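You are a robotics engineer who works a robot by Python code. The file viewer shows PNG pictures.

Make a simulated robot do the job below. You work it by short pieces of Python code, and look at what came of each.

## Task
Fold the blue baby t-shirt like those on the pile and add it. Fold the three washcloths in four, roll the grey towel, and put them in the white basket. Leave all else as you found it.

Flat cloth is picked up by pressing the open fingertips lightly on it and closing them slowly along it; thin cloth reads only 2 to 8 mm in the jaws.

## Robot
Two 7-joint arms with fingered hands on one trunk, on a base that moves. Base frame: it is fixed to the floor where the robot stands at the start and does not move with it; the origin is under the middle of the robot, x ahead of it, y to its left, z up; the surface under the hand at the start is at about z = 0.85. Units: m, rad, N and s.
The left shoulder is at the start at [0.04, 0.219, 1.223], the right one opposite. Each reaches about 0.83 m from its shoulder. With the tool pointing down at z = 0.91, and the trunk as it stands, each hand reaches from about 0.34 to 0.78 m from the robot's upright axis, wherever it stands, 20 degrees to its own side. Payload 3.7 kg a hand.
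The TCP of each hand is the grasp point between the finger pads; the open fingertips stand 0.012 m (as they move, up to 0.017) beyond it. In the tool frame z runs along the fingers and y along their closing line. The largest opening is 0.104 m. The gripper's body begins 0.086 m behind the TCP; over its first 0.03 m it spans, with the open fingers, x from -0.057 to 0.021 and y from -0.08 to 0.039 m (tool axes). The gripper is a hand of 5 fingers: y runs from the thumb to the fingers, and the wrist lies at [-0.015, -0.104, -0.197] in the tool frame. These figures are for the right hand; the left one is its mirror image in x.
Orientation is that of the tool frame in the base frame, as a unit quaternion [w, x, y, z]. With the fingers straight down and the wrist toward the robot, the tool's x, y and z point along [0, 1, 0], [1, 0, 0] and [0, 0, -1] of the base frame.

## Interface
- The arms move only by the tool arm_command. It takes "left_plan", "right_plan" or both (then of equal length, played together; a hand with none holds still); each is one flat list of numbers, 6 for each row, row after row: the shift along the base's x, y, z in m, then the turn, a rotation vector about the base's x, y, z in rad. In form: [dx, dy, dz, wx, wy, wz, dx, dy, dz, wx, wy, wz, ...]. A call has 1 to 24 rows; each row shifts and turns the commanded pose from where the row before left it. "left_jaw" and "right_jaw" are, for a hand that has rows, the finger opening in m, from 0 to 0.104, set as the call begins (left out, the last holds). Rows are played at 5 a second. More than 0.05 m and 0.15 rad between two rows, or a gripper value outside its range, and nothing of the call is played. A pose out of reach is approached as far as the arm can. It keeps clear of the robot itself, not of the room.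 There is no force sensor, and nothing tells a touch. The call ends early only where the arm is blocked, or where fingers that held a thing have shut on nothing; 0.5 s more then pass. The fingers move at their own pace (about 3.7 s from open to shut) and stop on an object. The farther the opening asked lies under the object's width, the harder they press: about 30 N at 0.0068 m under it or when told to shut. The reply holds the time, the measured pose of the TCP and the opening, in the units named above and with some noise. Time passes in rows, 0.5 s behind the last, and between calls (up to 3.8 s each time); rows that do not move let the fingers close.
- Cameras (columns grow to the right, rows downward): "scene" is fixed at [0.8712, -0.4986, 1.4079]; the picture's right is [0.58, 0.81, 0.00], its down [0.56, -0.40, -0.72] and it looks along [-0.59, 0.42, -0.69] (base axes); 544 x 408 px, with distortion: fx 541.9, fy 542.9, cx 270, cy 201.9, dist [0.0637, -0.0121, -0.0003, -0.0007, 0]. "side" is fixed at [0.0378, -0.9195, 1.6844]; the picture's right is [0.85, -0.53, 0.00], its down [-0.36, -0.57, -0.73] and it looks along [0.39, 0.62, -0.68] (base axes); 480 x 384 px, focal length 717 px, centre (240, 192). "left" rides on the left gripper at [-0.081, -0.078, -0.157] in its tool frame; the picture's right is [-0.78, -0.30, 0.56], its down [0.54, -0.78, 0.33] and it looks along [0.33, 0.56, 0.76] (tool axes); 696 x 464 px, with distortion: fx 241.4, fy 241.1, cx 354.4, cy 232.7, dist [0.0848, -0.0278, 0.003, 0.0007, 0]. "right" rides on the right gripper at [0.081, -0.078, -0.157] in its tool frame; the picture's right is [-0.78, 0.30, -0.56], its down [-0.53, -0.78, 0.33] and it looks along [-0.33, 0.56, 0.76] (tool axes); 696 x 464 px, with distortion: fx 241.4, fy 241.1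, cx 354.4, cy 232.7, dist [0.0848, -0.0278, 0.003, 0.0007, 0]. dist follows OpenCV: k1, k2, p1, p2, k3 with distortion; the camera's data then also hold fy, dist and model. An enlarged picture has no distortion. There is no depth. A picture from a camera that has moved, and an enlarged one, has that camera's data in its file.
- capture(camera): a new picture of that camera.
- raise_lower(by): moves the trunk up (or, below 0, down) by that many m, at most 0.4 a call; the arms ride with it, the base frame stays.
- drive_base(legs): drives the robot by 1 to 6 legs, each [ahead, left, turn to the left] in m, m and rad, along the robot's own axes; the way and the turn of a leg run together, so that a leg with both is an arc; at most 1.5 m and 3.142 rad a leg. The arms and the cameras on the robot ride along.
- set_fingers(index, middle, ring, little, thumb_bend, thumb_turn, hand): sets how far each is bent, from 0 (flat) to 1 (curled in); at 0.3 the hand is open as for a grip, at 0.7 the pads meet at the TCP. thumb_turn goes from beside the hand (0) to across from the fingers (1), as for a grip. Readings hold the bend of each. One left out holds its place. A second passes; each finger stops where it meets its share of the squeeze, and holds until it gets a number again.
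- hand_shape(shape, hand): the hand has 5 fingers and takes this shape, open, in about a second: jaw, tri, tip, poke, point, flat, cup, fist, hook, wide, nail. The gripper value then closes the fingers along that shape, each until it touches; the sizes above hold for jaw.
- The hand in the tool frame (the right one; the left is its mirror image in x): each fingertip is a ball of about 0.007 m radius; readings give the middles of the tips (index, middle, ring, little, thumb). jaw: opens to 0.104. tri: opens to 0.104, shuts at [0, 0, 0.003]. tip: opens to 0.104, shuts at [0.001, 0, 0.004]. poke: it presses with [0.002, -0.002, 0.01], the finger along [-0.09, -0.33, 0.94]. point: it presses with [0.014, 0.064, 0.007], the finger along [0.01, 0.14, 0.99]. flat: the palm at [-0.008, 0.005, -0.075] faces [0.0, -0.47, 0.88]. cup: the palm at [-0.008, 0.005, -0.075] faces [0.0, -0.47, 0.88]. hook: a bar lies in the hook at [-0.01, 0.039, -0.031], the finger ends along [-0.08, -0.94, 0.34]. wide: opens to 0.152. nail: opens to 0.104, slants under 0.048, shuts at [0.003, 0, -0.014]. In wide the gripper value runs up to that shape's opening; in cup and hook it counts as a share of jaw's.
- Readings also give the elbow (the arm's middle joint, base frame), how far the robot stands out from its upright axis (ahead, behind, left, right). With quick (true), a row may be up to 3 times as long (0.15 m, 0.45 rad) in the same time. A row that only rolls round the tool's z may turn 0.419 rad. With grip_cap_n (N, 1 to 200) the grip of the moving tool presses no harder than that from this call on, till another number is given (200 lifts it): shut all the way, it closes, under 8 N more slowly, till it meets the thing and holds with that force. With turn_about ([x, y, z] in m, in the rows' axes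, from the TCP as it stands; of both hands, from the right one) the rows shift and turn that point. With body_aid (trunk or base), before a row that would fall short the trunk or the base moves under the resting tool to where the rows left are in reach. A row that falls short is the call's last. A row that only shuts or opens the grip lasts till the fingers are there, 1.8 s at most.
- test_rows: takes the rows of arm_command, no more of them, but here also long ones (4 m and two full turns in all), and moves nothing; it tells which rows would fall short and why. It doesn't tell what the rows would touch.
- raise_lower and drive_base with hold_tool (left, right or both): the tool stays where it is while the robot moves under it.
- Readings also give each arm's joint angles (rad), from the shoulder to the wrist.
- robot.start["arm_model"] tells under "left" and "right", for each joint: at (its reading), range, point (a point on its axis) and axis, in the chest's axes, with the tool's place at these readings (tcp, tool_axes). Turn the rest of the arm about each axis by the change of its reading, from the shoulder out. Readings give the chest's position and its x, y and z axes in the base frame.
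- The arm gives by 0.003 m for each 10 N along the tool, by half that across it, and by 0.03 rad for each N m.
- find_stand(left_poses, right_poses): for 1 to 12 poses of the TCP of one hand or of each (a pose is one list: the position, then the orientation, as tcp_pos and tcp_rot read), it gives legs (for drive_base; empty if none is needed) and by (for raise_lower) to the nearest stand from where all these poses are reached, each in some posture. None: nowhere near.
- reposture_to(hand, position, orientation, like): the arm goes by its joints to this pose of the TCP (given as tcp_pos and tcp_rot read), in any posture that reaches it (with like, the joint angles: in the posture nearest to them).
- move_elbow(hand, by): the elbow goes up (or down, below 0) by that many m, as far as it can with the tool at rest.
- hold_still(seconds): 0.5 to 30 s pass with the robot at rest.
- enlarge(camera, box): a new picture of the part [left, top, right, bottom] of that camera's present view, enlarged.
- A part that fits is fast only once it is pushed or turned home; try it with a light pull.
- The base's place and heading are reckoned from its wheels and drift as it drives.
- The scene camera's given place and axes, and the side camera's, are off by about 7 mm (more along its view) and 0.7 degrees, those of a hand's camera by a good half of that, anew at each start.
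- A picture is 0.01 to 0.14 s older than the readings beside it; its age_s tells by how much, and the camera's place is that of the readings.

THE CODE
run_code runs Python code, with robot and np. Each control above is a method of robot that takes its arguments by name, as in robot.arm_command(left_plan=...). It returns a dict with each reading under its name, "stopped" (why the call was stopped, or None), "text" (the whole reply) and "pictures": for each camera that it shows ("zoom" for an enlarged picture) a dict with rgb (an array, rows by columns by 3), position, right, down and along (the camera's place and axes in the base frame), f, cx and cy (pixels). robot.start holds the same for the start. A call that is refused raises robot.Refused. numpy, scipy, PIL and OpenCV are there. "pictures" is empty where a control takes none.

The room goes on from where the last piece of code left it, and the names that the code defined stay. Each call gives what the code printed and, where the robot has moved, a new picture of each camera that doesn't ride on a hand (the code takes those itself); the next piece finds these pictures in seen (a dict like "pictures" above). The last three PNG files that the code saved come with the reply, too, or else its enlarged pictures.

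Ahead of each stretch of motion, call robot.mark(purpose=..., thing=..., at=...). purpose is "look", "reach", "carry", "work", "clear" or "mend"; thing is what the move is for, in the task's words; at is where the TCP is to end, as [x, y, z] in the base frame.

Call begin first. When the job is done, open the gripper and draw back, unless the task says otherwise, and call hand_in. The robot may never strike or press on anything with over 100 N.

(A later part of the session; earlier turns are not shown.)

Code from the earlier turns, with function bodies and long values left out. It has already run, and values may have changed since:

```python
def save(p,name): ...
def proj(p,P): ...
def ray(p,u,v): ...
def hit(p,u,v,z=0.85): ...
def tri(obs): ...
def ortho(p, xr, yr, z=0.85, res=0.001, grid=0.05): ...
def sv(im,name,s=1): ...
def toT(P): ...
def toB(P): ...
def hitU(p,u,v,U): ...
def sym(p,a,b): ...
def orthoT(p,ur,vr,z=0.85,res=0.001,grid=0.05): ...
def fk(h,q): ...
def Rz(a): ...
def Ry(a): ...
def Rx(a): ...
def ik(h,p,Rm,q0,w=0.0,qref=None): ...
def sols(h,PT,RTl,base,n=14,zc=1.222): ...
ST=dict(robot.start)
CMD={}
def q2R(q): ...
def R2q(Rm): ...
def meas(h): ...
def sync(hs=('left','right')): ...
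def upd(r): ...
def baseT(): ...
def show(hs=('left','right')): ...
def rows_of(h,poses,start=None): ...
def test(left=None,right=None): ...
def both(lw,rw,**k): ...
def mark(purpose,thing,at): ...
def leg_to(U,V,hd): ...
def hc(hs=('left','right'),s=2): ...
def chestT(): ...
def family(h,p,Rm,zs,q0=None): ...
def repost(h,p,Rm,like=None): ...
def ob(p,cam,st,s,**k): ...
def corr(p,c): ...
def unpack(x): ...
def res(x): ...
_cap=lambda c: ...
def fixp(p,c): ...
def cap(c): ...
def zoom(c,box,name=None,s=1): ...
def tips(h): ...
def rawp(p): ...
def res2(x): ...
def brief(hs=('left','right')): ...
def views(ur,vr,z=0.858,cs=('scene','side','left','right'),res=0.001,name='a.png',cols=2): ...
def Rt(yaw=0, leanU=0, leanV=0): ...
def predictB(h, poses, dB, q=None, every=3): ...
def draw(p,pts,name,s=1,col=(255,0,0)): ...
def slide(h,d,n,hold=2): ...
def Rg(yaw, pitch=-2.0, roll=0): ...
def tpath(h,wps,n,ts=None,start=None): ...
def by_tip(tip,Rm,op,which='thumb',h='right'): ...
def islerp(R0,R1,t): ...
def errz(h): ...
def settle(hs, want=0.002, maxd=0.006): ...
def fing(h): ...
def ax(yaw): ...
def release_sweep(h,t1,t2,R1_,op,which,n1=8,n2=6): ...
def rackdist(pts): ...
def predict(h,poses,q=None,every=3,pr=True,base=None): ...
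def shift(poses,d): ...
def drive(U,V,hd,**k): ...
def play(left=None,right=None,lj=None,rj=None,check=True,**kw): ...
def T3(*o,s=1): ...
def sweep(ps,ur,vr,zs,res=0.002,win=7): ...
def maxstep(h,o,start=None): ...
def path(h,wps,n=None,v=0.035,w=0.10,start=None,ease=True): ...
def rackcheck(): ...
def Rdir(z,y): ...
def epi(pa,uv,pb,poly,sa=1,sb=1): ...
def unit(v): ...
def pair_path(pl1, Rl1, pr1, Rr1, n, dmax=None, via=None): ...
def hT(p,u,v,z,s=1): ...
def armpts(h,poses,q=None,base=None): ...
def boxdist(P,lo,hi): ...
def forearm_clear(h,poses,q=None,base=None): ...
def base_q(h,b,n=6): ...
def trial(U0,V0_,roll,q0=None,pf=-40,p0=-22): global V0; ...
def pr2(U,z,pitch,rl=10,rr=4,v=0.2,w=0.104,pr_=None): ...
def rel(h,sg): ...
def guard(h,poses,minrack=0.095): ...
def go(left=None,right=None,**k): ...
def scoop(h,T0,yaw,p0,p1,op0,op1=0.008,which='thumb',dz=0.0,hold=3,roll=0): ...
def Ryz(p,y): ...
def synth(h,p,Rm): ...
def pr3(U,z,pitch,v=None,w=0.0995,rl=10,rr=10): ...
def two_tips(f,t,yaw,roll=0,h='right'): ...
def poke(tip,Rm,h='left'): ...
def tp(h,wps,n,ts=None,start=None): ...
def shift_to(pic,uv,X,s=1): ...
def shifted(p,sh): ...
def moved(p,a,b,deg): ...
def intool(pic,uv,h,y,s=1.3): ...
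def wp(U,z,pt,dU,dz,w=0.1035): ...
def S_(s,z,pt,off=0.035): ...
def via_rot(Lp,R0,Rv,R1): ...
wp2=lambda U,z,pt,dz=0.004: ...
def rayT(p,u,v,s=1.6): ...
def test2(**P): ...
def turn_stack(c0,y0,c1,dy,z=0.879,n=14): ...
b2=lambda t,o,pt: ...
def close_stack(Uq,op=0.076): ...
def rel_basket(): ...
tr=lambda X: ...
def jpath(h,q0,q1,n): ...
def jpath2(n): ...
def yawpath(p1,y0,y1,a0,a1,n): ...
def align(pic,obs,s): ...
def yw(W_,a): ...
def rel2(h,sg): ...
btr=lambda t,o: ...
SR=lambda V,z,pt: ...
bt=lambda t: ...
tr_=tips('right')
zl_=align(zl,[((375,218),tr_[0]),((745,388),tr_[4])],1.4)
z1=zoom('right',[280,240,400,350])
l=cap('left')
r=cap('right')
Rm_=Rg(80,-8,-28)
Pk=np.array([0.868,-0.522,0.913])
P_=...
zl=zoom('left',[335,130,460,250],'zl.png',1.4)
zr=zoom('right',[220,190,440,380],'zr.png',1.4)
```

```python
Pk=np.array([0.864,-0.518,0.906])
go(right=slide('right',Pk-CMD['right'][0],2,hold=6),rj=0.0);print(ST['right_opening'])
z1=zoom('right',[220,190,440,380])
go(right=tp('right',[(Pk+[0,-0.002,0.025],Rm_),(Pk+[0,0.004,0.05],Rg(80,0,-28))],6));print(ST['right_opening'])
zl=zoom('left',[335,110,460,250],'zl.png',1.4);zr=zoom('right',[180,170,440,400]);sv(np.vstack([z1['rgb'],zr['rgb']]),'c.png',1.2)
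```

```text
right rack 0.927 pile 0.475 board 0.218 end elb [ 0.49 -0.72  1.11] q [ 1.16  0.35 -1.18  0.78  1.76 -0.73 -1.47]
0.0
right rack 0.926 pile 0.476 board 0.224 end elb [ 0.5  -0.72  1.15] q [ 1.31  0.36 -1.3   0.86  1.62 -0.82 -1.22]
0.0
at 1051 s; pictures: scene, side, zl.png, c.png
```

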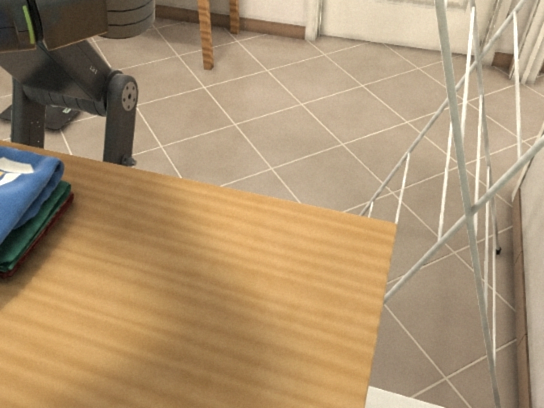

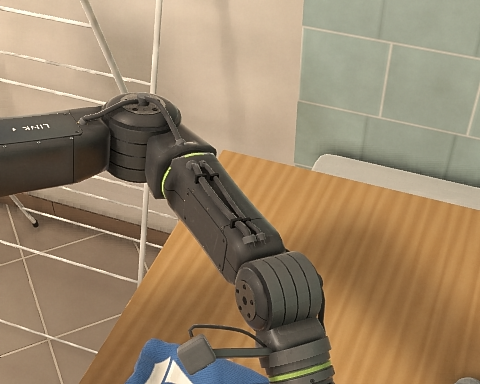

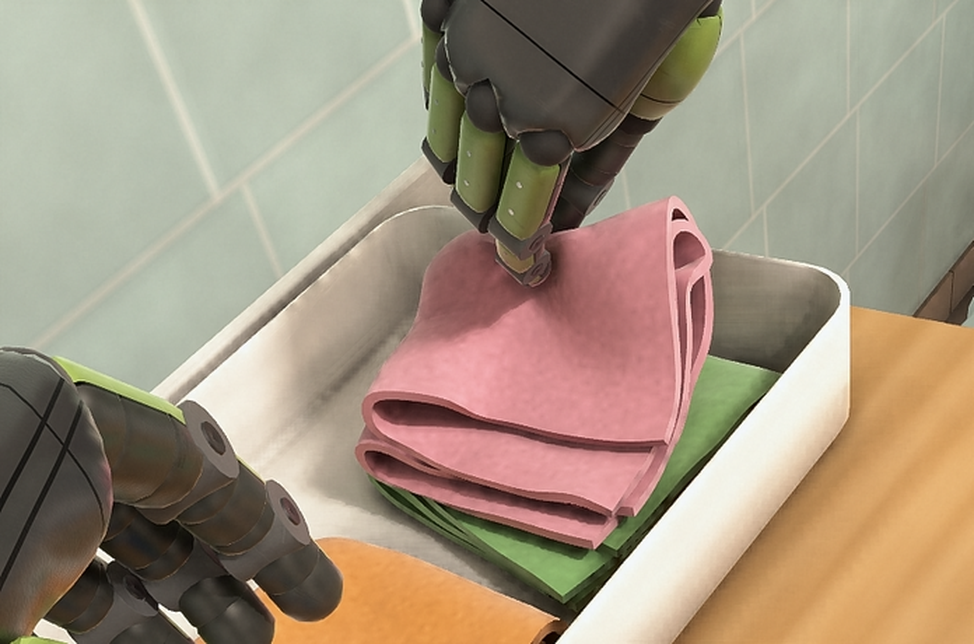

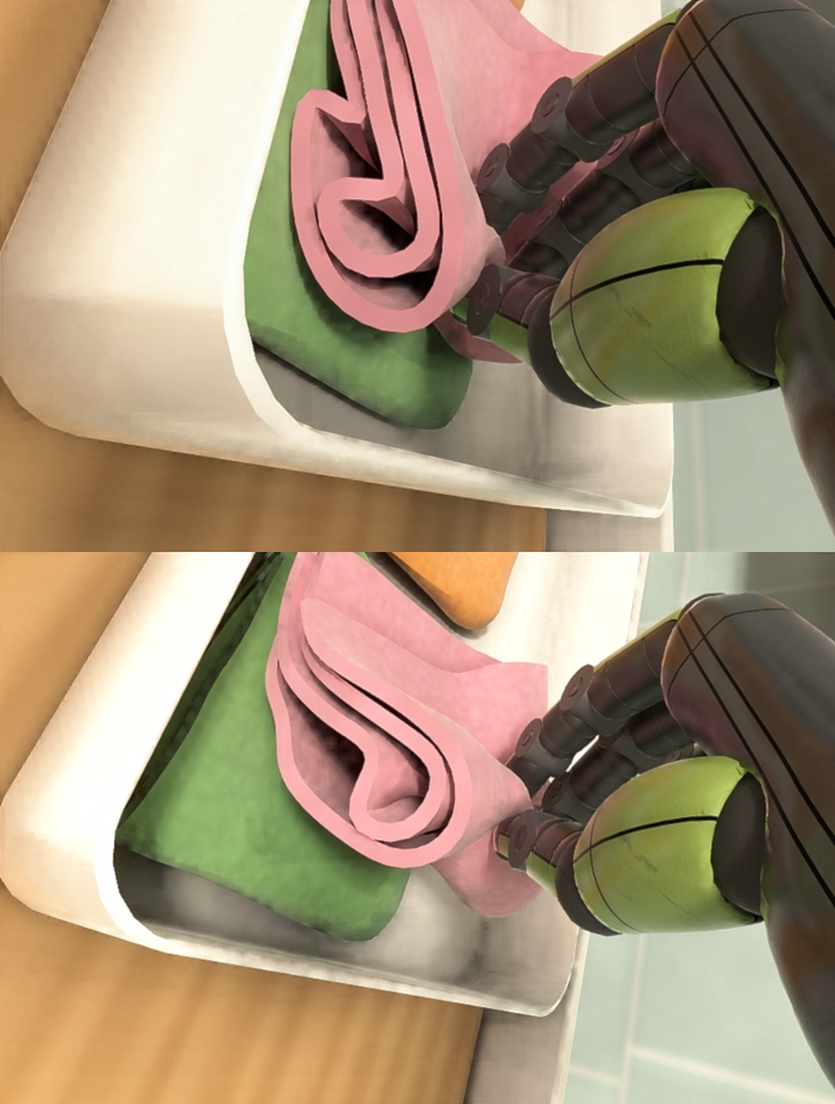

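```python
import inspect
print(brief() if False else '')
print(CMD)
```

```text
{'left': (array([ 0.72, -0.27,  1.03]), array([[ 0.542,  0.84 ,  0.026],
       [ 0.772, -0.485, -0.41 ],
       [-0.332,  0.242, -0.912]])), 'right': (array([ 0.864, -0.514,  0.956]), array([[-0.87 ,  0.174,  0.462],
       [ 0.153,  0.985, -0.082],
       [-0.469, -0.   , -0.883]]))}
at 1051 s; pictures: none, as the robot has not moved
```

```python
brief()
pl=cap('left');pr=cap('right')
zl=zoom('left',[335,110,460,250],'a.png')
zs=cap('scene');sv(zs['rgb'],'b.png',2)
sv(pr['rgb'],'c.png',1.5)
```

```text
left cmd [0.72, -0.27, 1.03] err [-0.8  0.  -0.5] rot [-0.1 -0.1 -0.1] open 0.0582 tipz [1.0371, 1.0311, 1.029, 1.0348, 1.0179] [0.48, 0.47, 0.48, 0.48, 0.47, 1.0]
right cmd [0.864, -0.514, 0.956] err [ 0.7 -0.6  1.8] rot [0.3 0.2 0. ] open 0.0 tipz [0.9525, 0.9608, 0.9705, 0.9888, 0.9571] [0.66, 0.73, 0.72, 0.72, 0.73, 1.0]
at 1051 s; pictures: a.png, b.png, c.png
```

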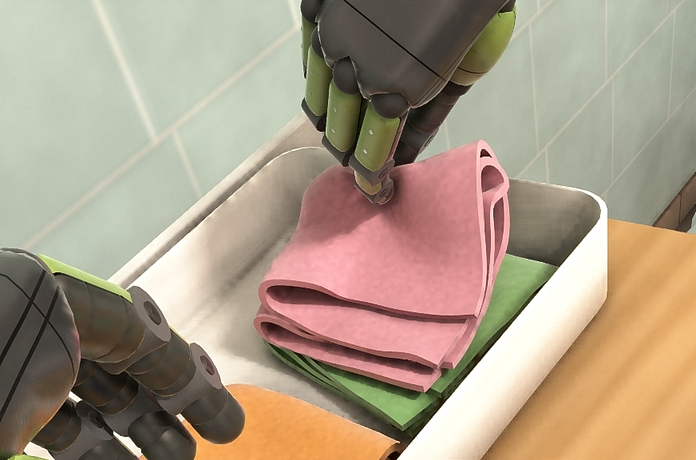

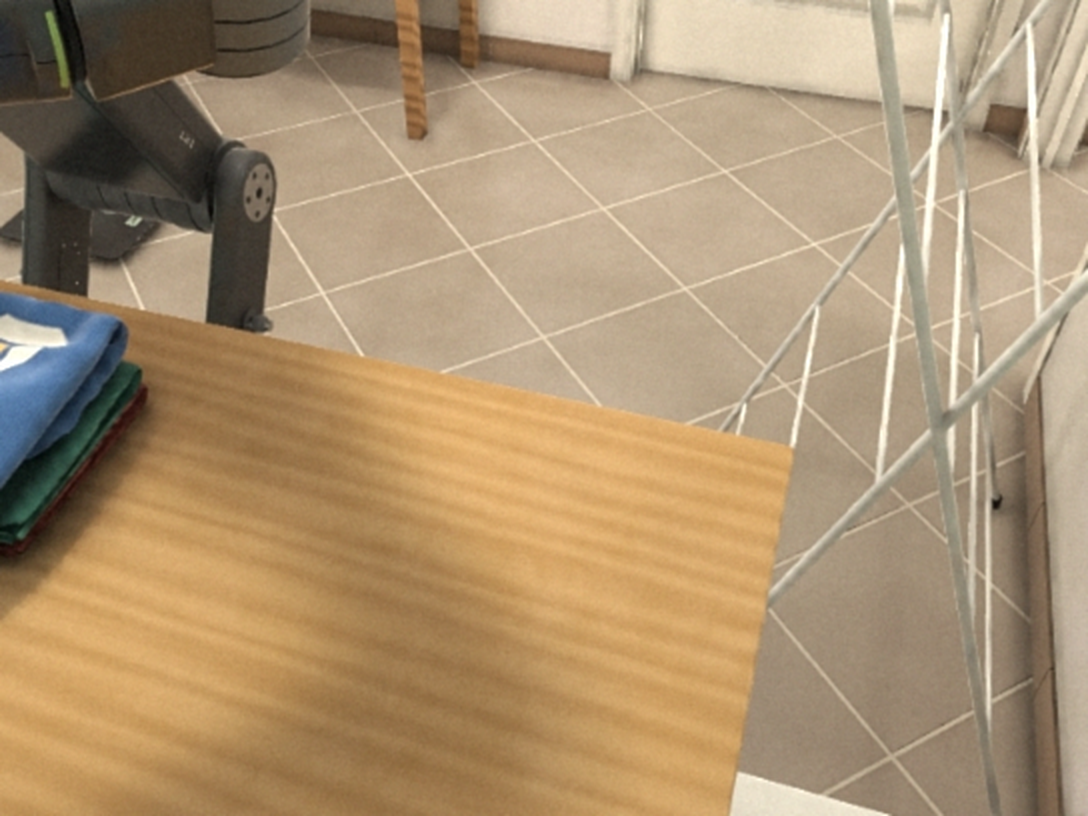

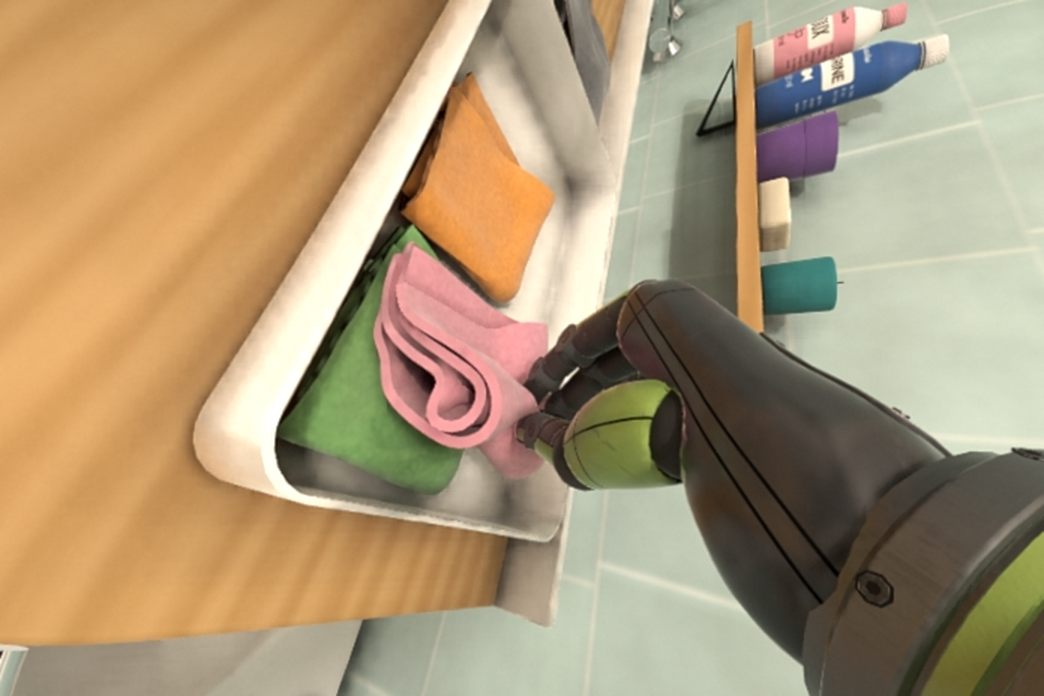

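```python
wps=[(np.array([0.864,-0.529,0.945]),Rg(80,10,-28)),(np.array([0.864,-0.539,0.929]),Rg(80,18,-28)),(np.array([0.864,-0.542,0.917]),Rg(80,20,-28))]
P=tp('right',wps,9)
print(test2(right=P))
mark('carry','pink washcloth',P[-1][0])
go(right=P)
brief(['right'])
zl=zoom('left',[335,110,460,250],'a.png')
pr=cap('right');zoom('right',[120,100,420,380],'c.png')
```

```text
every row is in reach
right rack 0.926 pile 0.441 board 0.270 end elb [ 0.51 -0.68  1.16] q [ 1.38  0.22 -1.5   0.69  1.47 -0.92 -1.17]
right cmd [0.864, -0.542, 0.917] err [-0.  -0.1  2. ] rot [ 0.3 -0.2  0.1] open 0.0 tipz [0.9098, 0.923, 0.9313, 0.948, 0.9196] [0.66, 0.73, 0.72, 0.72, 0.72, 1.0]
at 1054 s; pictures: scene, side, a.png, c.png
```

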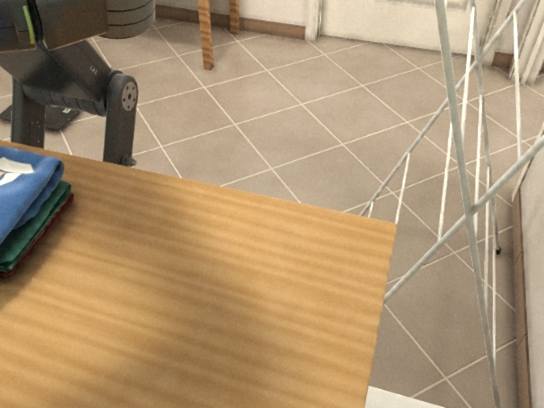

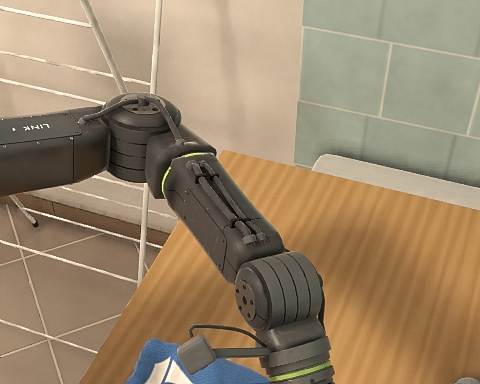

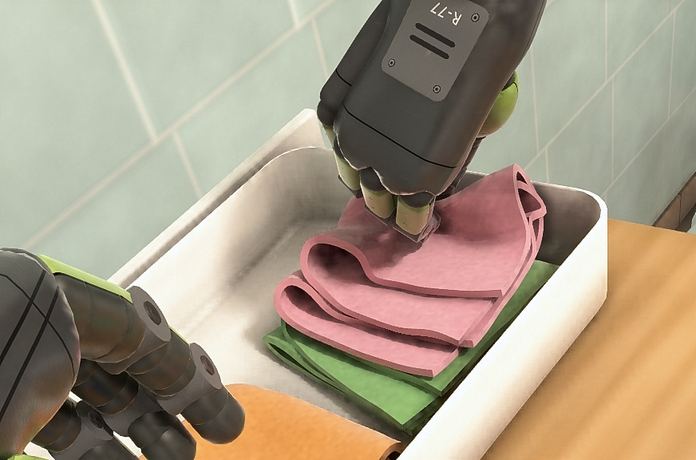

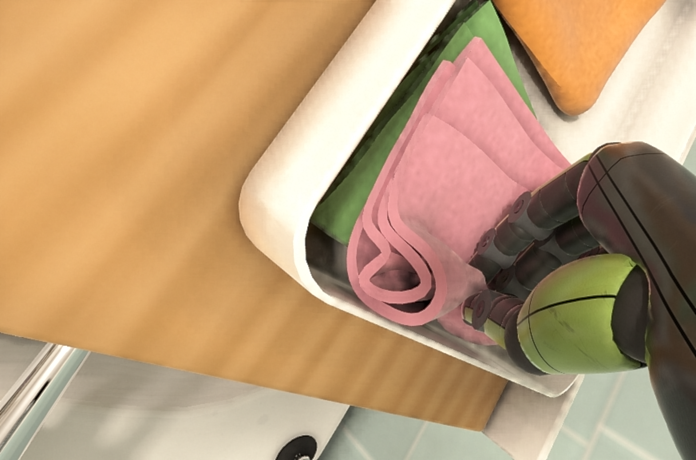

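```python
P=tp('right',[(np.array([0.864,-0.534,0.916]),Rg(80,14,-28))],3)
go(right=P)
mark('clear','pink washcloth',[0.85,-0.53,0.97])
go(right=[CMD['right']]*3,rj=0.03)
zl=zoom('left',[335,110,460,250],'b.png')
P=tp('right',[(np.array([0.862,-0.534,0.935]),Rg(80,10,-28)),(np.array([0.85,-0.53,0.975]),Rg(80,4,-28))],6)
go(right=P)
brief(['right'])
zl=zoom('left',[335,110,460,250],'a.png')
pr=cap('right');zoom('right',[120,100,420,380],'c.png')
```

```text
right rack 0.926 pile 0.443 board 0.264 end elb [ 0.51 -0.69  1.16] q [ 1.34  0.26 -1.43  0.74  1.5  -0.87 -1.2 ]
right rack 0.926 pile 0.448 board 0.264 end elb [ 0.51 -0.69  1.16] q [ 1.34  0.26 -1.43  0.74  1.5  -0.87 -1.19]
right rack 0.926 pile 0.451 board 0.266 end elb [ 0.5  -0.74  1.17] q [ 1.36  0.43 -1.35  1.    1.56 -0.87 -1.11]
right cmd [0.85, -0.53, 0.975] err [-1.1 -1.5  1.5] rot [ 0.2 -0.2 -0.2] open 0.0315 tipz [0.969, 0.9778, 0.9878, 1.0067, 0.9752] [0.59, 0.58, 0.58, 0.59, 0.58, 1.0]
at 1059 s; pictures: scene, side, b.png, a.png, c.png
```

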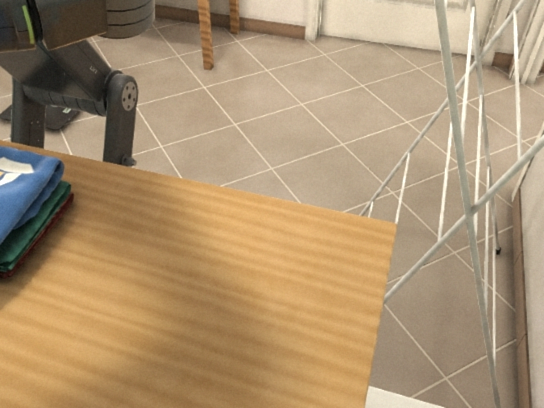

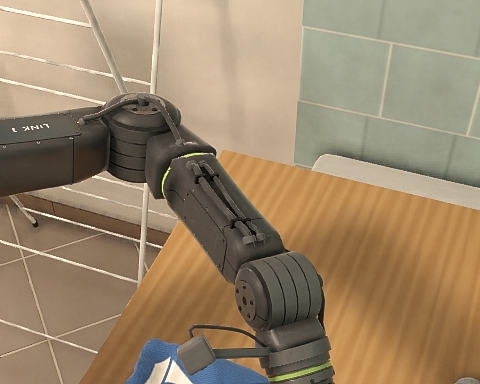

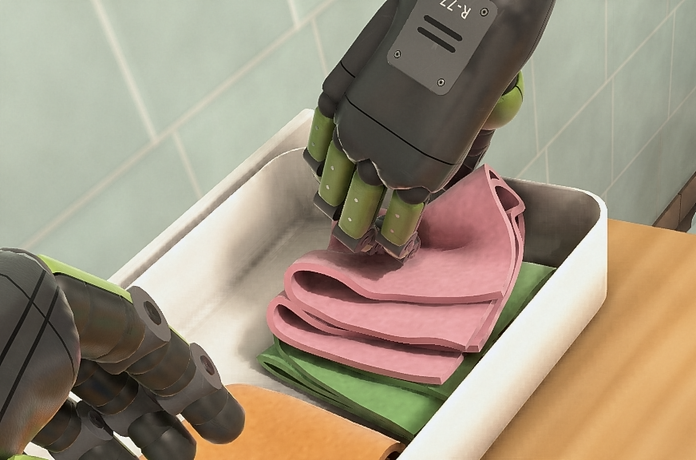

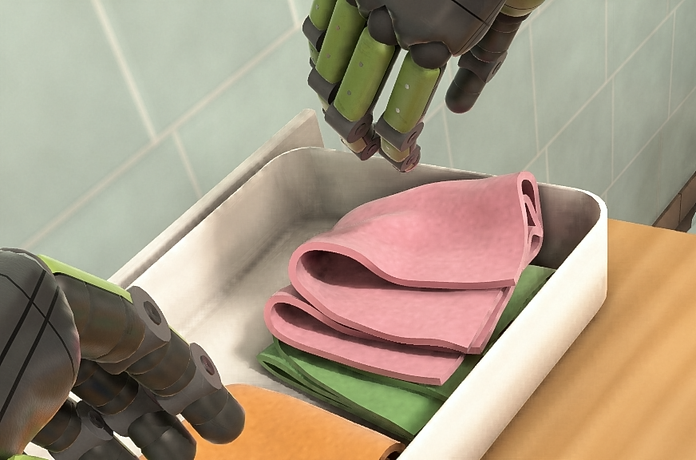

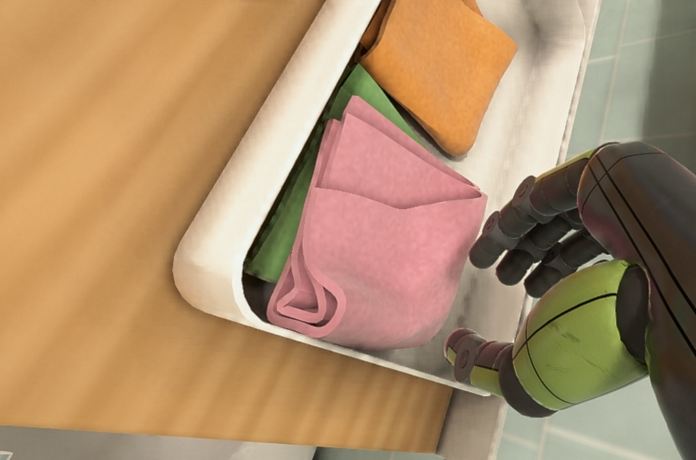

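```python
zl=zoom('left',[370,150,445,225],'a.png')
zr=zoom('right',[215,140,365,330],'c.png')
print(zl['rgb'].shape,zr['rgb'].shape)
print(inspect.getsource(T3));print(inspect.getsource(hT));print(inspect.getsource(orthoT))
pr=cap('right')
o=orthoT(pr,(0.75,0.99),(-0.60,-0.36),0.905,0.0003)
print(type(o))
```

```text
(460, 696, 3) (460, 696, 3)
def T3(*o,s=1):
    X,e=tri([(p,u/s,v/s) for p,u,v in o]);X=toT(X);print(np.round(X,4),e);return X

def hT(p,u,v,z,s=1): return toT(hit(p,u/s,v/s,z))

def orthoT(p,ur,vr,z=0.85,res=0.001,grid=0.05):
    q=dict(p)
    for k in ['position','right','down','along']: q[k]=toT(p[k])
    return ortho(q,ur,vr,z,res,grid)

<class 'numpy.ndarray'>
at 1059 s; pictures: a.png, c.png
```

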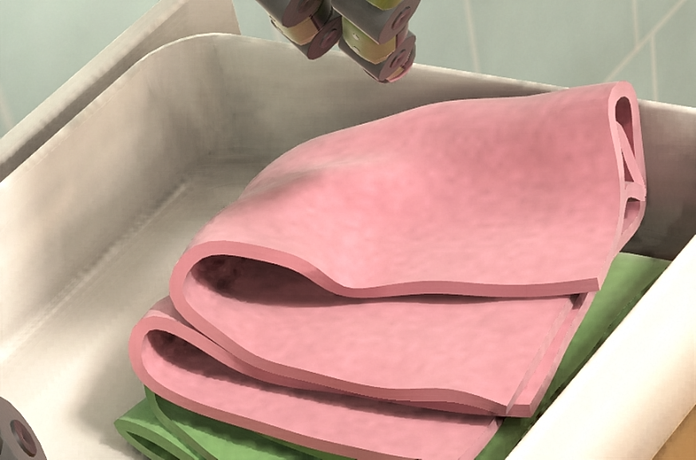

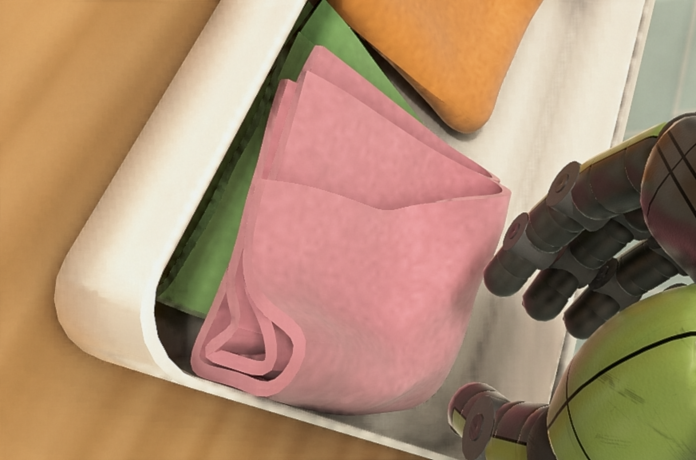

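```python
print('top corner');A1=T3((zl,598,281),(zr,260,179))
print('2nd');A2=T3((zl,510,404),(zr,304,68))
print('3rd');A3=T3((zl,530,406),(zr,282,81))
print('loop top');A4=T3((zl,622,85),(zr,303,345))
print('far fold top');A5=T3((zl,205,243),(zr,508,190))
print('loop bottom');A6=T3((zl,643,205),(zr,193,365))
print('mid edge');A7=T3((zl,345,290),(zr,390,210))
sv(o,'b.png')
```

```text
top corner
[ 0.791 -0.507  0.903] [0.0029, 0.0029]
2nd
[ 0.788 -0.459  0.899] [0.0028, 0.0028]
3rd
[ 0.787 -0.466  0.893] [0.0032, 0.0032]
loop top
[ 0.811 -0.554  0.932] [0.0018, 0.0018]
far fold top
[ 0.885 -0.453  0.932] [0.0012, 0.0012]
loop bottom
[ 0.814 -0.568  0.879] [0.0029, 0.0029]
mid edge
[ 0.858 -0.481  0.897] [0.0051, 0.0051]
at 1059 s; pictures: b.png
```

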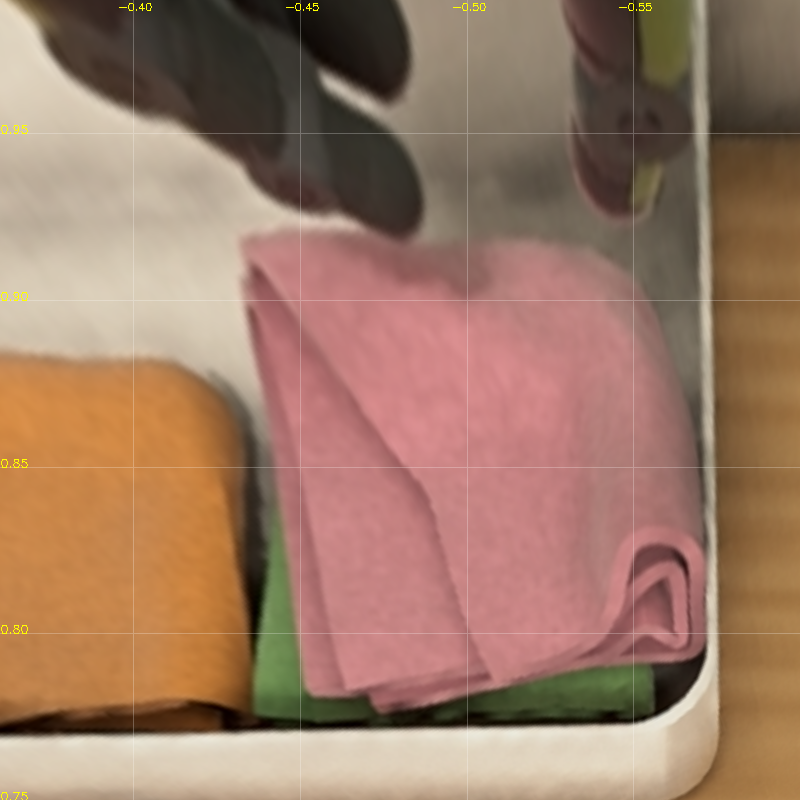

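```python
zl=zoom('left',[360,135,450,225])
from PIL import Image,ImageDraw
def dots(p,Xs,name,s=2,col=(255,255,0)):
    im=Image.fromarray(p['rgb']).resize((int(p['rgb'].shape[1]*s),int(p['rgb'].shape[0]*s)),Image.BICUBIC);d=ImageDraw.Draw(im)
    for i,X in enumerate(Xs):
        u,v=np.ravel(proj(p,toB(X)))[:2]*s
        d.ellipse([u-3,v-3,u+3,v+3],outline=col);d.text((u+4,v),str(i),fill=col)
    im.save(name)
print(tips('right'))
dots(zl,tips('right'),'a.png',2)
dots(zr,tips('right'),'c.png',2)
```

```text
[[ 0.85  -0.51   0.969]
 [ 0.865 -0.51   0.978]
 [ 0.876 -0.513  0.988]
 [ 0.884 -0.512  1.007]
 [ 0.847 -0.554  0.975]]
at 1059 s; pictures: a.png, c.png
```

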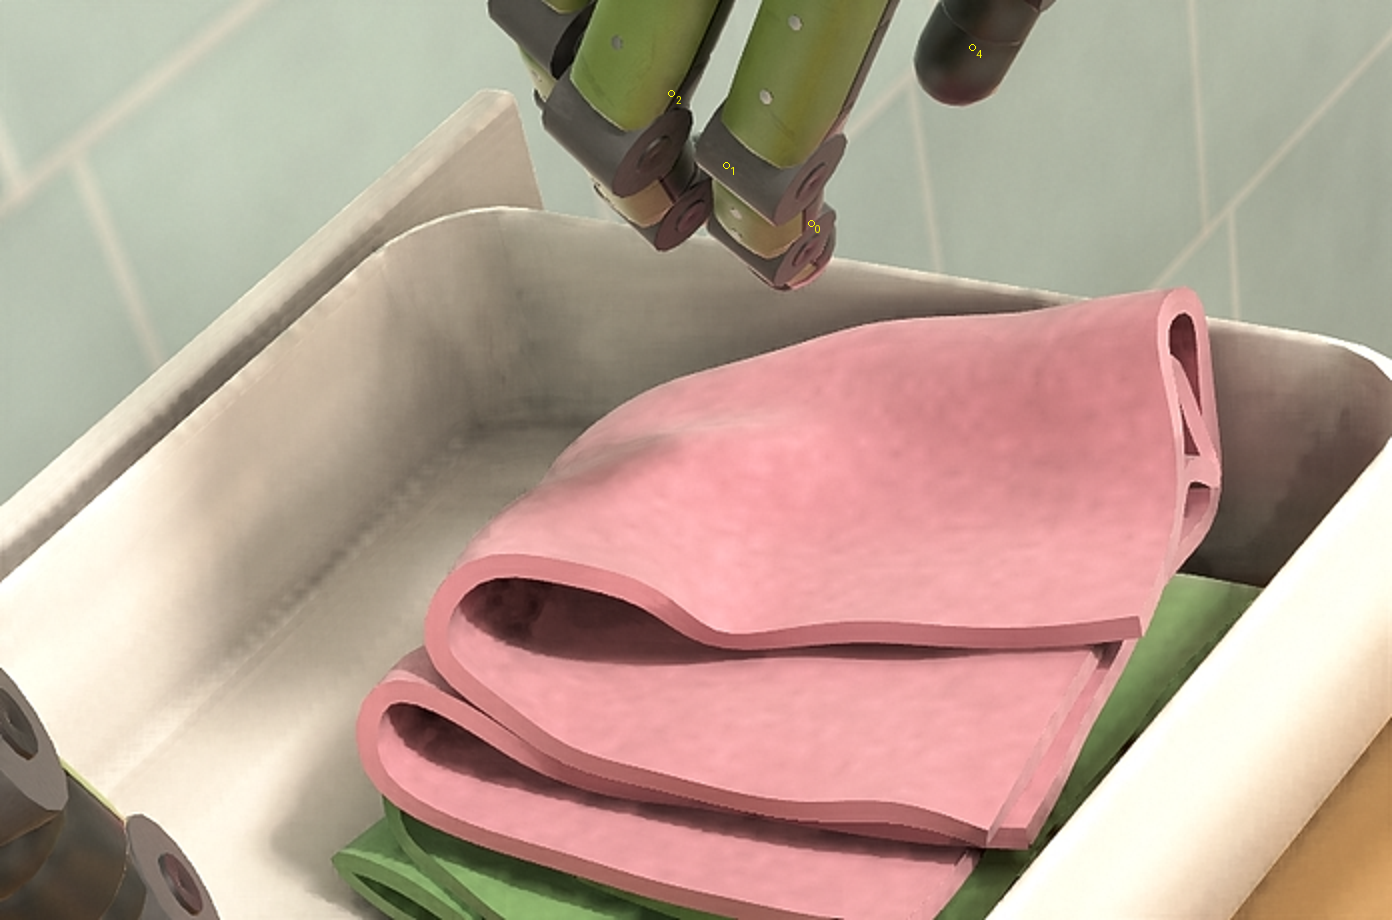

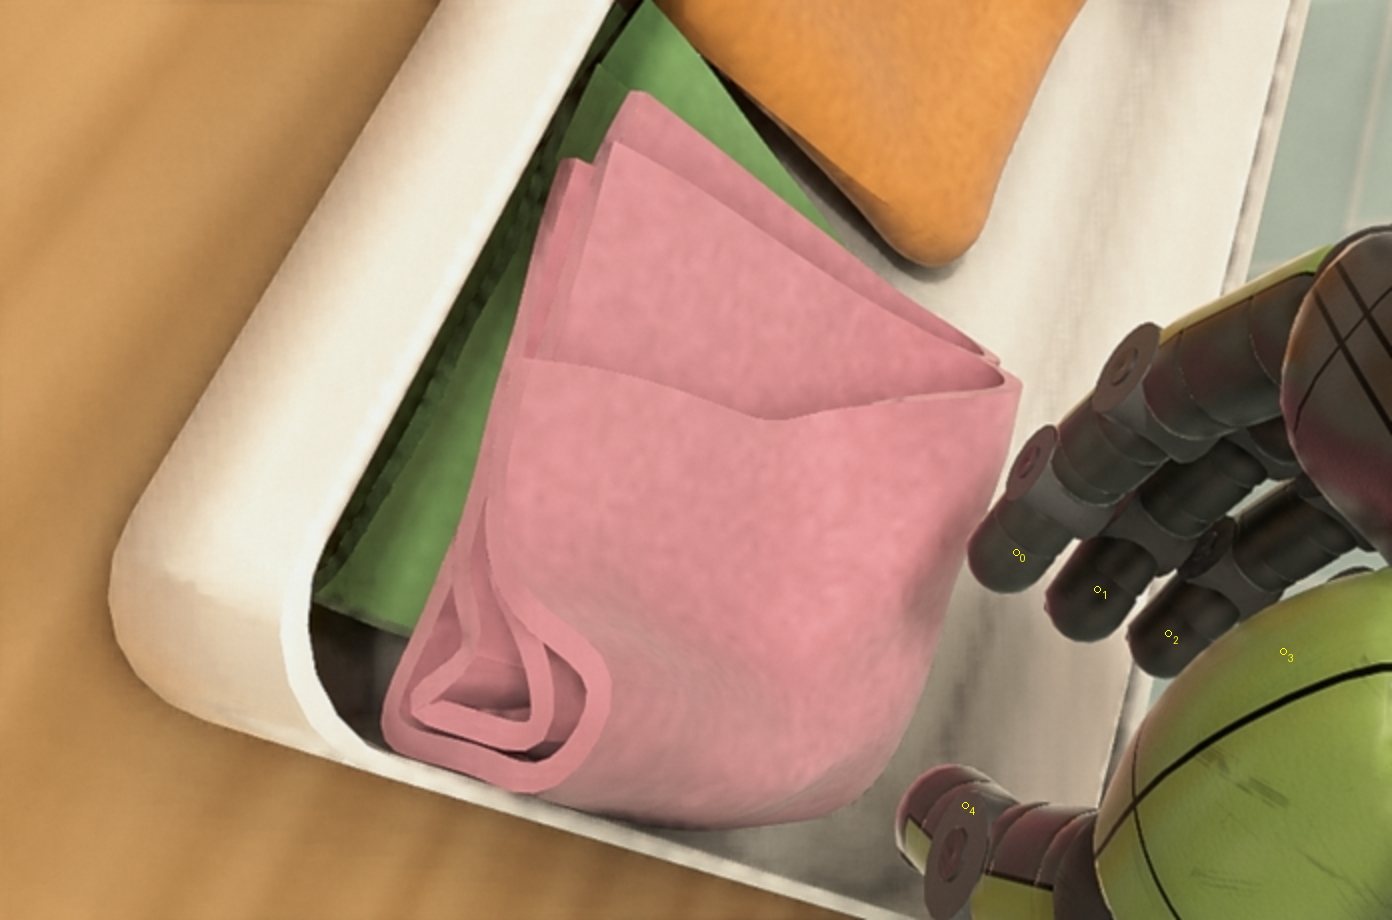

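```python
tt=tips('right')
zl2=align(zl,[((958,62),tt[4]),((795,250),tt[0])],2)
zr2=align(zr,[((1008,552),tt[0]),((1090,596),tt[1])],2)
print('top corner');A1=T3((zl2,1138,617),(zr2,524,357),s=2)
print('2nd');A2=T3((zl2,990,830),(zr2,614,141),s=2)
poly=[(524,357),(620,370),(700,398),(775,419),(850,408),(930,397),(1005,391),(1021,380)]
E=[epi(zl2,uv,zr2,poly,2,2) for uv in [(1000,621),(880,621),(745,631),(690,612),(640,578),(570,560),(500,555)]]
poly2=[(614,141),(760,228),(900,318),(1000,372)]
E2=[epi(zl2,uv,zr2,poly2,2,2) for uv in [(900,800),(750,790),(600,762),(520,715),(465,660)]]
```

```text
shift [-0.001 -0.003  0.002]
shift [0.    0.001 0.001]
top corner
[ 0.789 -0.507  0.909] [0.0023, 0.0023]
2nd
[ 0.788 -0.46   0.903] [0.0015, 0.0015]
[ 0.81  -0.498  0.91 ] 0.0
[ 0.83  -0.491  0.909] 0.0001
[ 0.851 -0.48   0.909] 0.0
[ 0.857 -0.475  0.916] 0.0
[ 0.862 -0.47   0.926] 0.0001
[ 0.871 -0.464  0.932] 0.0
[ 0.879 -0.456  0.937] 0.0
[ 0.804 -0.458  0.906] 0.0002
[ 0.83  -0.452  0.904] 0.0001
[ 0.858 -0.446  0.904] 0.0002
[ 0.874 -0.445  0.91 ] 0.0001
[ 0.885 -0.446  0.919] 0.0001
at 1059 s; pictures: none, as the robot has not moved
```

```python
for yaw,pit,rol in [(-90,-32,25),(-90,-30,35),(-85,-30,30),(-80,-30,30),(-75,-30,25),(-100,-28,38)]:
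    Rm=Rg(yaw,pit,rol)
    w=[by_tip(t,Rm,0.024,'thumb','left') for t in [(0.862,-0.43,0.95),(0.869,-0.455,0.917),(0.866,-0.487,0.914),(0.815,-0.513,0.917)]]
    P=tp('left',w,16)
    wr=w[2][0]+Rm@np.array([0.015,-0.104,-0.197])
    print(yaw,pit,rol,wr.round(3),test2(left=P)[:150])
print(ST.get('chest'), [k for k in ST.keys()])
```

```text
-90 -32 25 [ 0.795 -0.316  1.028] left hand would fall short: row 5, 6, 7, 8, 9, 10, 11, 12, 13, 14 (row 5: the arm is stretched; short by 0.005 m and 0.017 rad; another posture of the
-90 -30 35 [ 0.764 -0.328  1.021] every row is in reach
-85 -30 30 [ 0.765 -0.332  1.028] every row is in reach
-80 -30 30 [ 0.752 -0.341  1.028] every row is in reach
-75 -30 25 [ 0.754 -0.344  1.034] every row is in reach
-100 -28 38 [ 0.783 -0.317  1.022] left hand would fall short: row 8, 9, 10, 11, 12, 13, 14, 15, 16 (row 8: joint 4 at its end (1 is at the shoulder); short by 0.011 m and 0.0 rad; anot
None ['stopped', 'text', 't', 'left_tcp_pos', 'left_tcp_rot', 'left_opening', 'left_shape', 'left_bend', 'left_fingertips', 'left_joint angles', 'left_elbow', 'right_tcp_pos', 'right_tcp_rot', 'right_opening', 'right_shape', 'right_bend', 'right_fingertips', 'right_joint angles', 'right_elbow', 'trunk travel left (down, up)', 'robot x, y, heading', 'stands out', 'chest position', 'chest axes', 'pictures', 'arm_model', "right joints allow a turn about the tool's z of", "left joints allow a turn about the tool's z of", 'left hand out of reach, approached as far as the arm can']
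at 1059 s; pictures: scene, side
```

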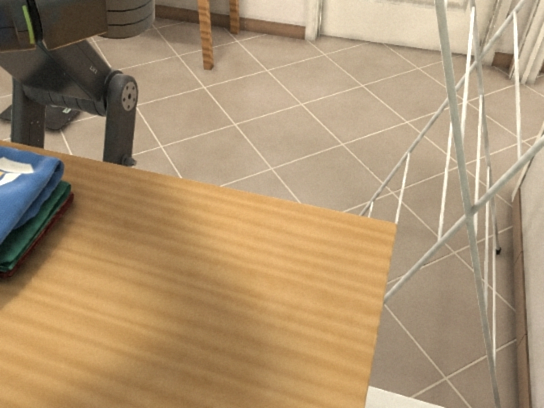

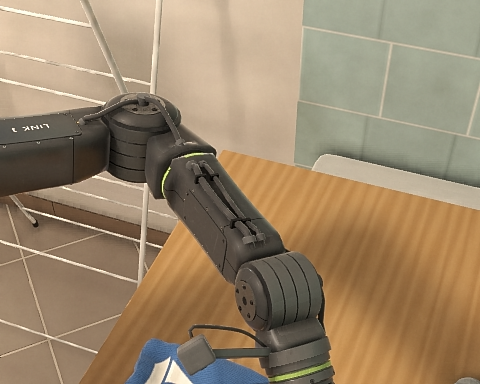

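```python
RLp=Rg(-88,-30,33)
w=[by_tip(t,Rm_,0.024,'thumb','left') for t,Rm_ in [((0.82,-0.36,0.985),Rg(-70,-24,15)),((0.867,-0.448,0.925),RLp)]]
PL=tp('left',w,16)
PR=tp('right',[(np.array([0.825,-0.60,1.01]),Rg(75,0,-28)),(np.array([0.81,-0.63,1.015]),Rg(70,-4,-26))],9)
print(test2(left=PL,right=PR+[PR[-1]]*(len(PL)-len(PR))))
mark('reach','pink washcloth',PL[-1][0])
go(left=PL,right=PR,lj=0.024)
brief()
pl=cap('left');pr=cap('right')
print(proj(pl,toB(tips('left')[4])),proj(pr,toB(tips('left')[4])))
def zat(c,X,hw,name=None,s=1):
    p=cap(c);u,v=proj(p,toB(np.array(X,float)));W,H=p['rgb'].shape[1],p['rgb'].shape[0]
    b=[max(0,u-hw*1.5),max(0,v-hw),min(W,u+hw*1.5),min(H,v+hw)]
    return zoom(c,b,name,s)
zl=zat('left',(0.85,-0.49,0.915),90,'a.png');zr=zat('right',(0.85,-0.49,0.915),60,'c.png')
```

```text
every row is in reach
left rack 0.421 pile 0.141 board 0.182 end elb [ 0.49 -0.2   1.09] q [ 1.08  0.01 -0.82  0.51  1.99 -0.72 -1.94]
right rack 0.927 pile 0.501 board 0.317 end elb [ 0.44 -0.84  1.18] q [ 1.36  0.79 -1.32  1.33  1.62 -0.82 -0.92]
left cmd [0.8659, -0.4637, 0.9369] err [-0.9  0.6 -0.8] rot [-0.3 -0.2 -0. ] open 0.0219 tipz [0.9401, 0.9485, 0.9587, 0.9766, 0.9239] [0.61, 0.61, 0.61, 0.61, 0.61, 1.0]
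right cmd [0.81, -0.63, 1.015] err [-0.  -0.8  1.7] rot [ 0.2 -0.  -0. ] open 0.0312 tipz [1.0119, 1.0186, 1.0302, 1.049, 1.0122] [0.58, 0.59, 0.58, 0.59, 0.58, 1.0]
[372.747 295.475] [329.259 157.859]
at 1064 s; pictures: scene, side, a.png, c.png
```

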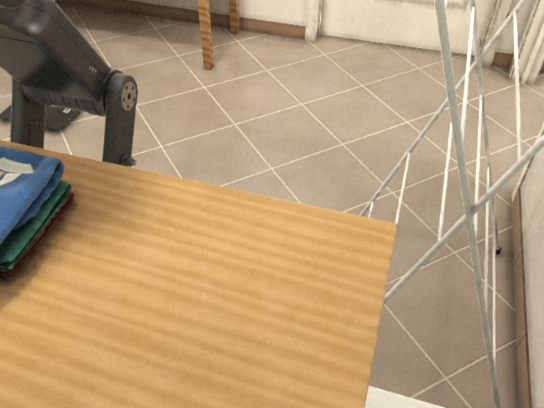

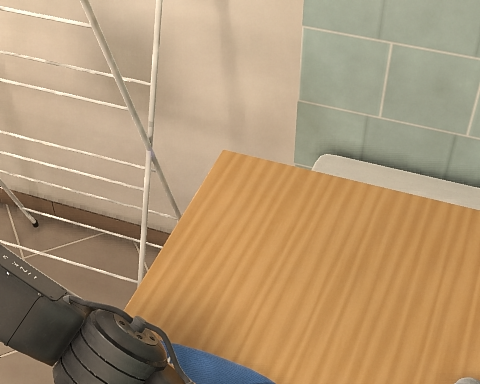

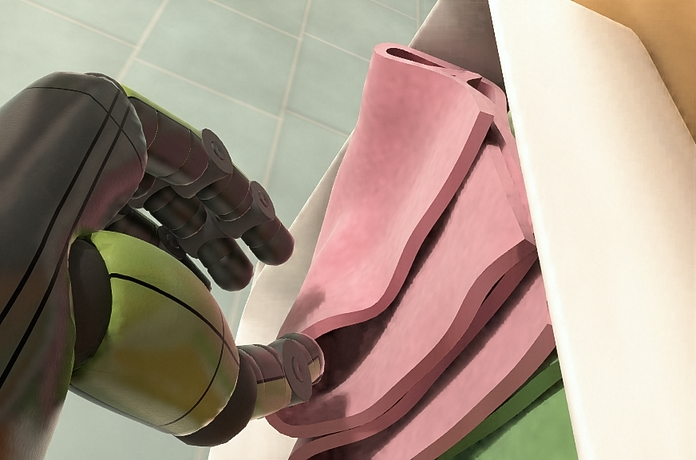

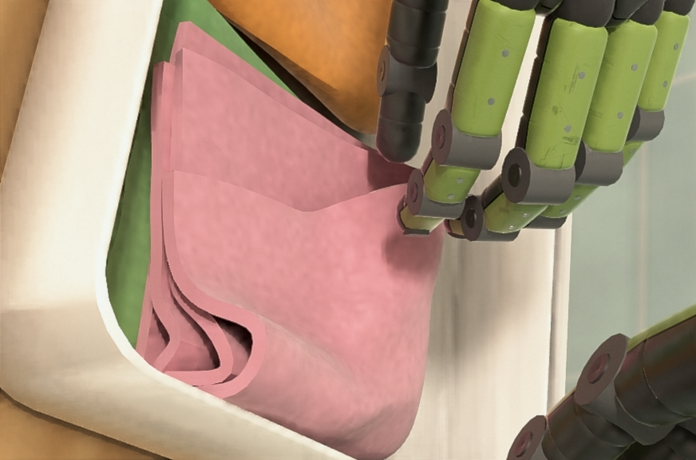

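```python
tt=tips('left');print(tt)
zl2=align(zl,[((303,362),tt[4]),((273,245),tt[0])],1)
zr2=align(zr,[((399,143),tt[4]),((418,217),tt[0])],1)
print('corner');T3((zl2,482,110),(zr2,175,171))
print('2nd');T3((zl2,523,240),(zr2,184,48))
poly=[(175,171),(220,177),(260,194),(308,211),(350,198),(400,184)]
E=[epi(zl2,uv,zr2,poly) for uv in [(445,175),(410,235),(392,282),(375,303),(345,312),(315,324)]]
poly2=[(184,48),(270,100),(340,140),(380,160)]
E2=[epi(zl2,uv,zr2,poly2) for uv in [(480,280),(440,330),(400,375),(360,410)]]
```

```text
[[ 0.863 -0.483  0.94 ]
 [ 0.877 -0.477  0.949]
 [ 0.888 -0.473  0.959]
 [ 0.895 -0.464  0.977]
 [ 0.866 -0.447  0.924]]
shift [-0.    -0.001  0.002]
shift [0.002 0.    0.003]
corner
[ 0.792 -0.501  0.905] [0.0016, 0.0016]
2nd
[ 0.791 -0.453  0.898] [0.0019, 0.0019]
[ 0.814 -0.492  0.906] 0.0001
[ 0.836 -0.485  0.904] 0.0001
[ 0.851 -0.477  0.902] 0.0
[ 0.857 -0.472  0.904] 0.0001
[ 0.862 -0.468  0.913] 0.0
[ 0.868 -0.463  0.92 ] 0.0001
[ 0.809 -0.452  0.9  ] 0.0002
[ 0.828 -0.448  0.899] 0.0
[ 0.849 -0.443  0.9  ] 0.0
[ 0.869 -0.44   0.902] 0.0
at 1064 s; pictures: none, as the robot has not moved
```

```python
w=[by_tip(t,RLp,0.024,'thumb','left') for t in [(0.872,-0.453,0.910),(0.872,-0.468,0.907),(0.868,-0.484,0.907)]]
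PL=tp('left',w,7)
print(test2(left=PL))
go(left=PL)
brief(['left'])
zl=zat('left',(0.85,-0.49,0.915),90,'a.png');zr=zat('right',(0.85,-0.49,0.915),60,'c.png')
```

```text
left hand would fall short: row 5 (row 5: the arm is stretched; short by 0.008 m and 0.0 rad; the last pose is in reach with the trunk moved by -0.05 m; with body_aid the robot looks for a place from which the rows are in reach)
left rack 0.517 pile 0.141 board 0.165 end elb [ 0.49 -0.26  1.12] q [ 1.17 -0.18 -0.7   0.13  2.06 -0.76 -2.21]
Traceback (most recent call last):
  File "code445", line 4, in <module>
    go(left=PL)
    ~~^^^^^^^^^
  File "code123", line 10, in go
    return play(left=left,right=right,**k)
  File "code63", line 11, in play
    if not t.startswith('every row'): raise RuntimeError(t)
                                      ^^^^^^^^^^^^^^^^^^^^^
RuntimeError: left hand would fall short: row 5 (row 5: the arm is stretched; short by 0.008 m and 0.0 rad; the last pose is in reach with the trunk moved by -0.05 m; with body_aid the robot looks for a place from which the rows are in reach)
at 1064 s; pictures: scene, side
```

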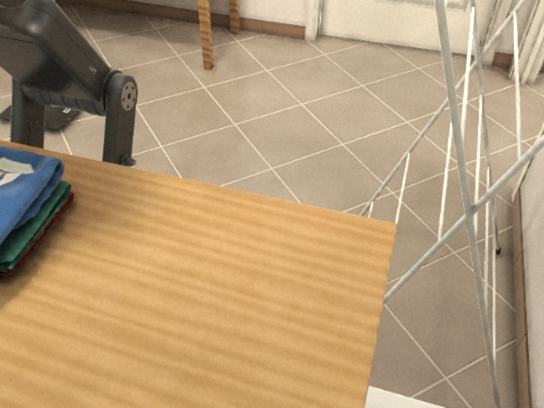

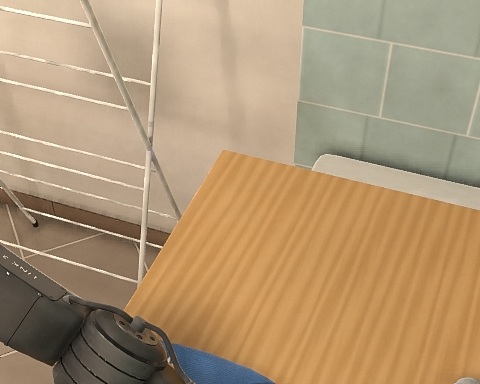

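```python
RLq=Rg(-81,-30,33)
w=[by_tip(t,RLq,0.024,'thumb','left') for t in [(0.871,-0.453,0.910),(0.872,-0.468,0.907),(0.868,-0.484,0.907)]]
PL=tp('left',w,7)
print(test2(left=PL))
go(left=PL)
brief(['left'])
zl=zat('left',(0.85,-0.49,0.915),90,'a.png');zr=zat('right',(0.85,-0.49,0.915),60,'c.png')
```

```text
every row is in reach
left rack 0.517 pile 0.130 board 0.164 end elb [ 0.48 -0.23  1.07] q [ 1.04 -0.06 -0.84  0.52  1.92 -0.51 -1.87]
left cmd [0.8688, -0.4997, 0.9189] err [-1.1  0.7 -0.3] rot [ 0.  -0.2 -0.1] open 0.0219 tipz [0.9225, 0.931, 0.9411, 0.9591, 0.9065] [0.61, 0.61, 0.61, 0.61, 0.61, 1.0]
at 1065 s; pictures: scene, side, a.png, c.png
```

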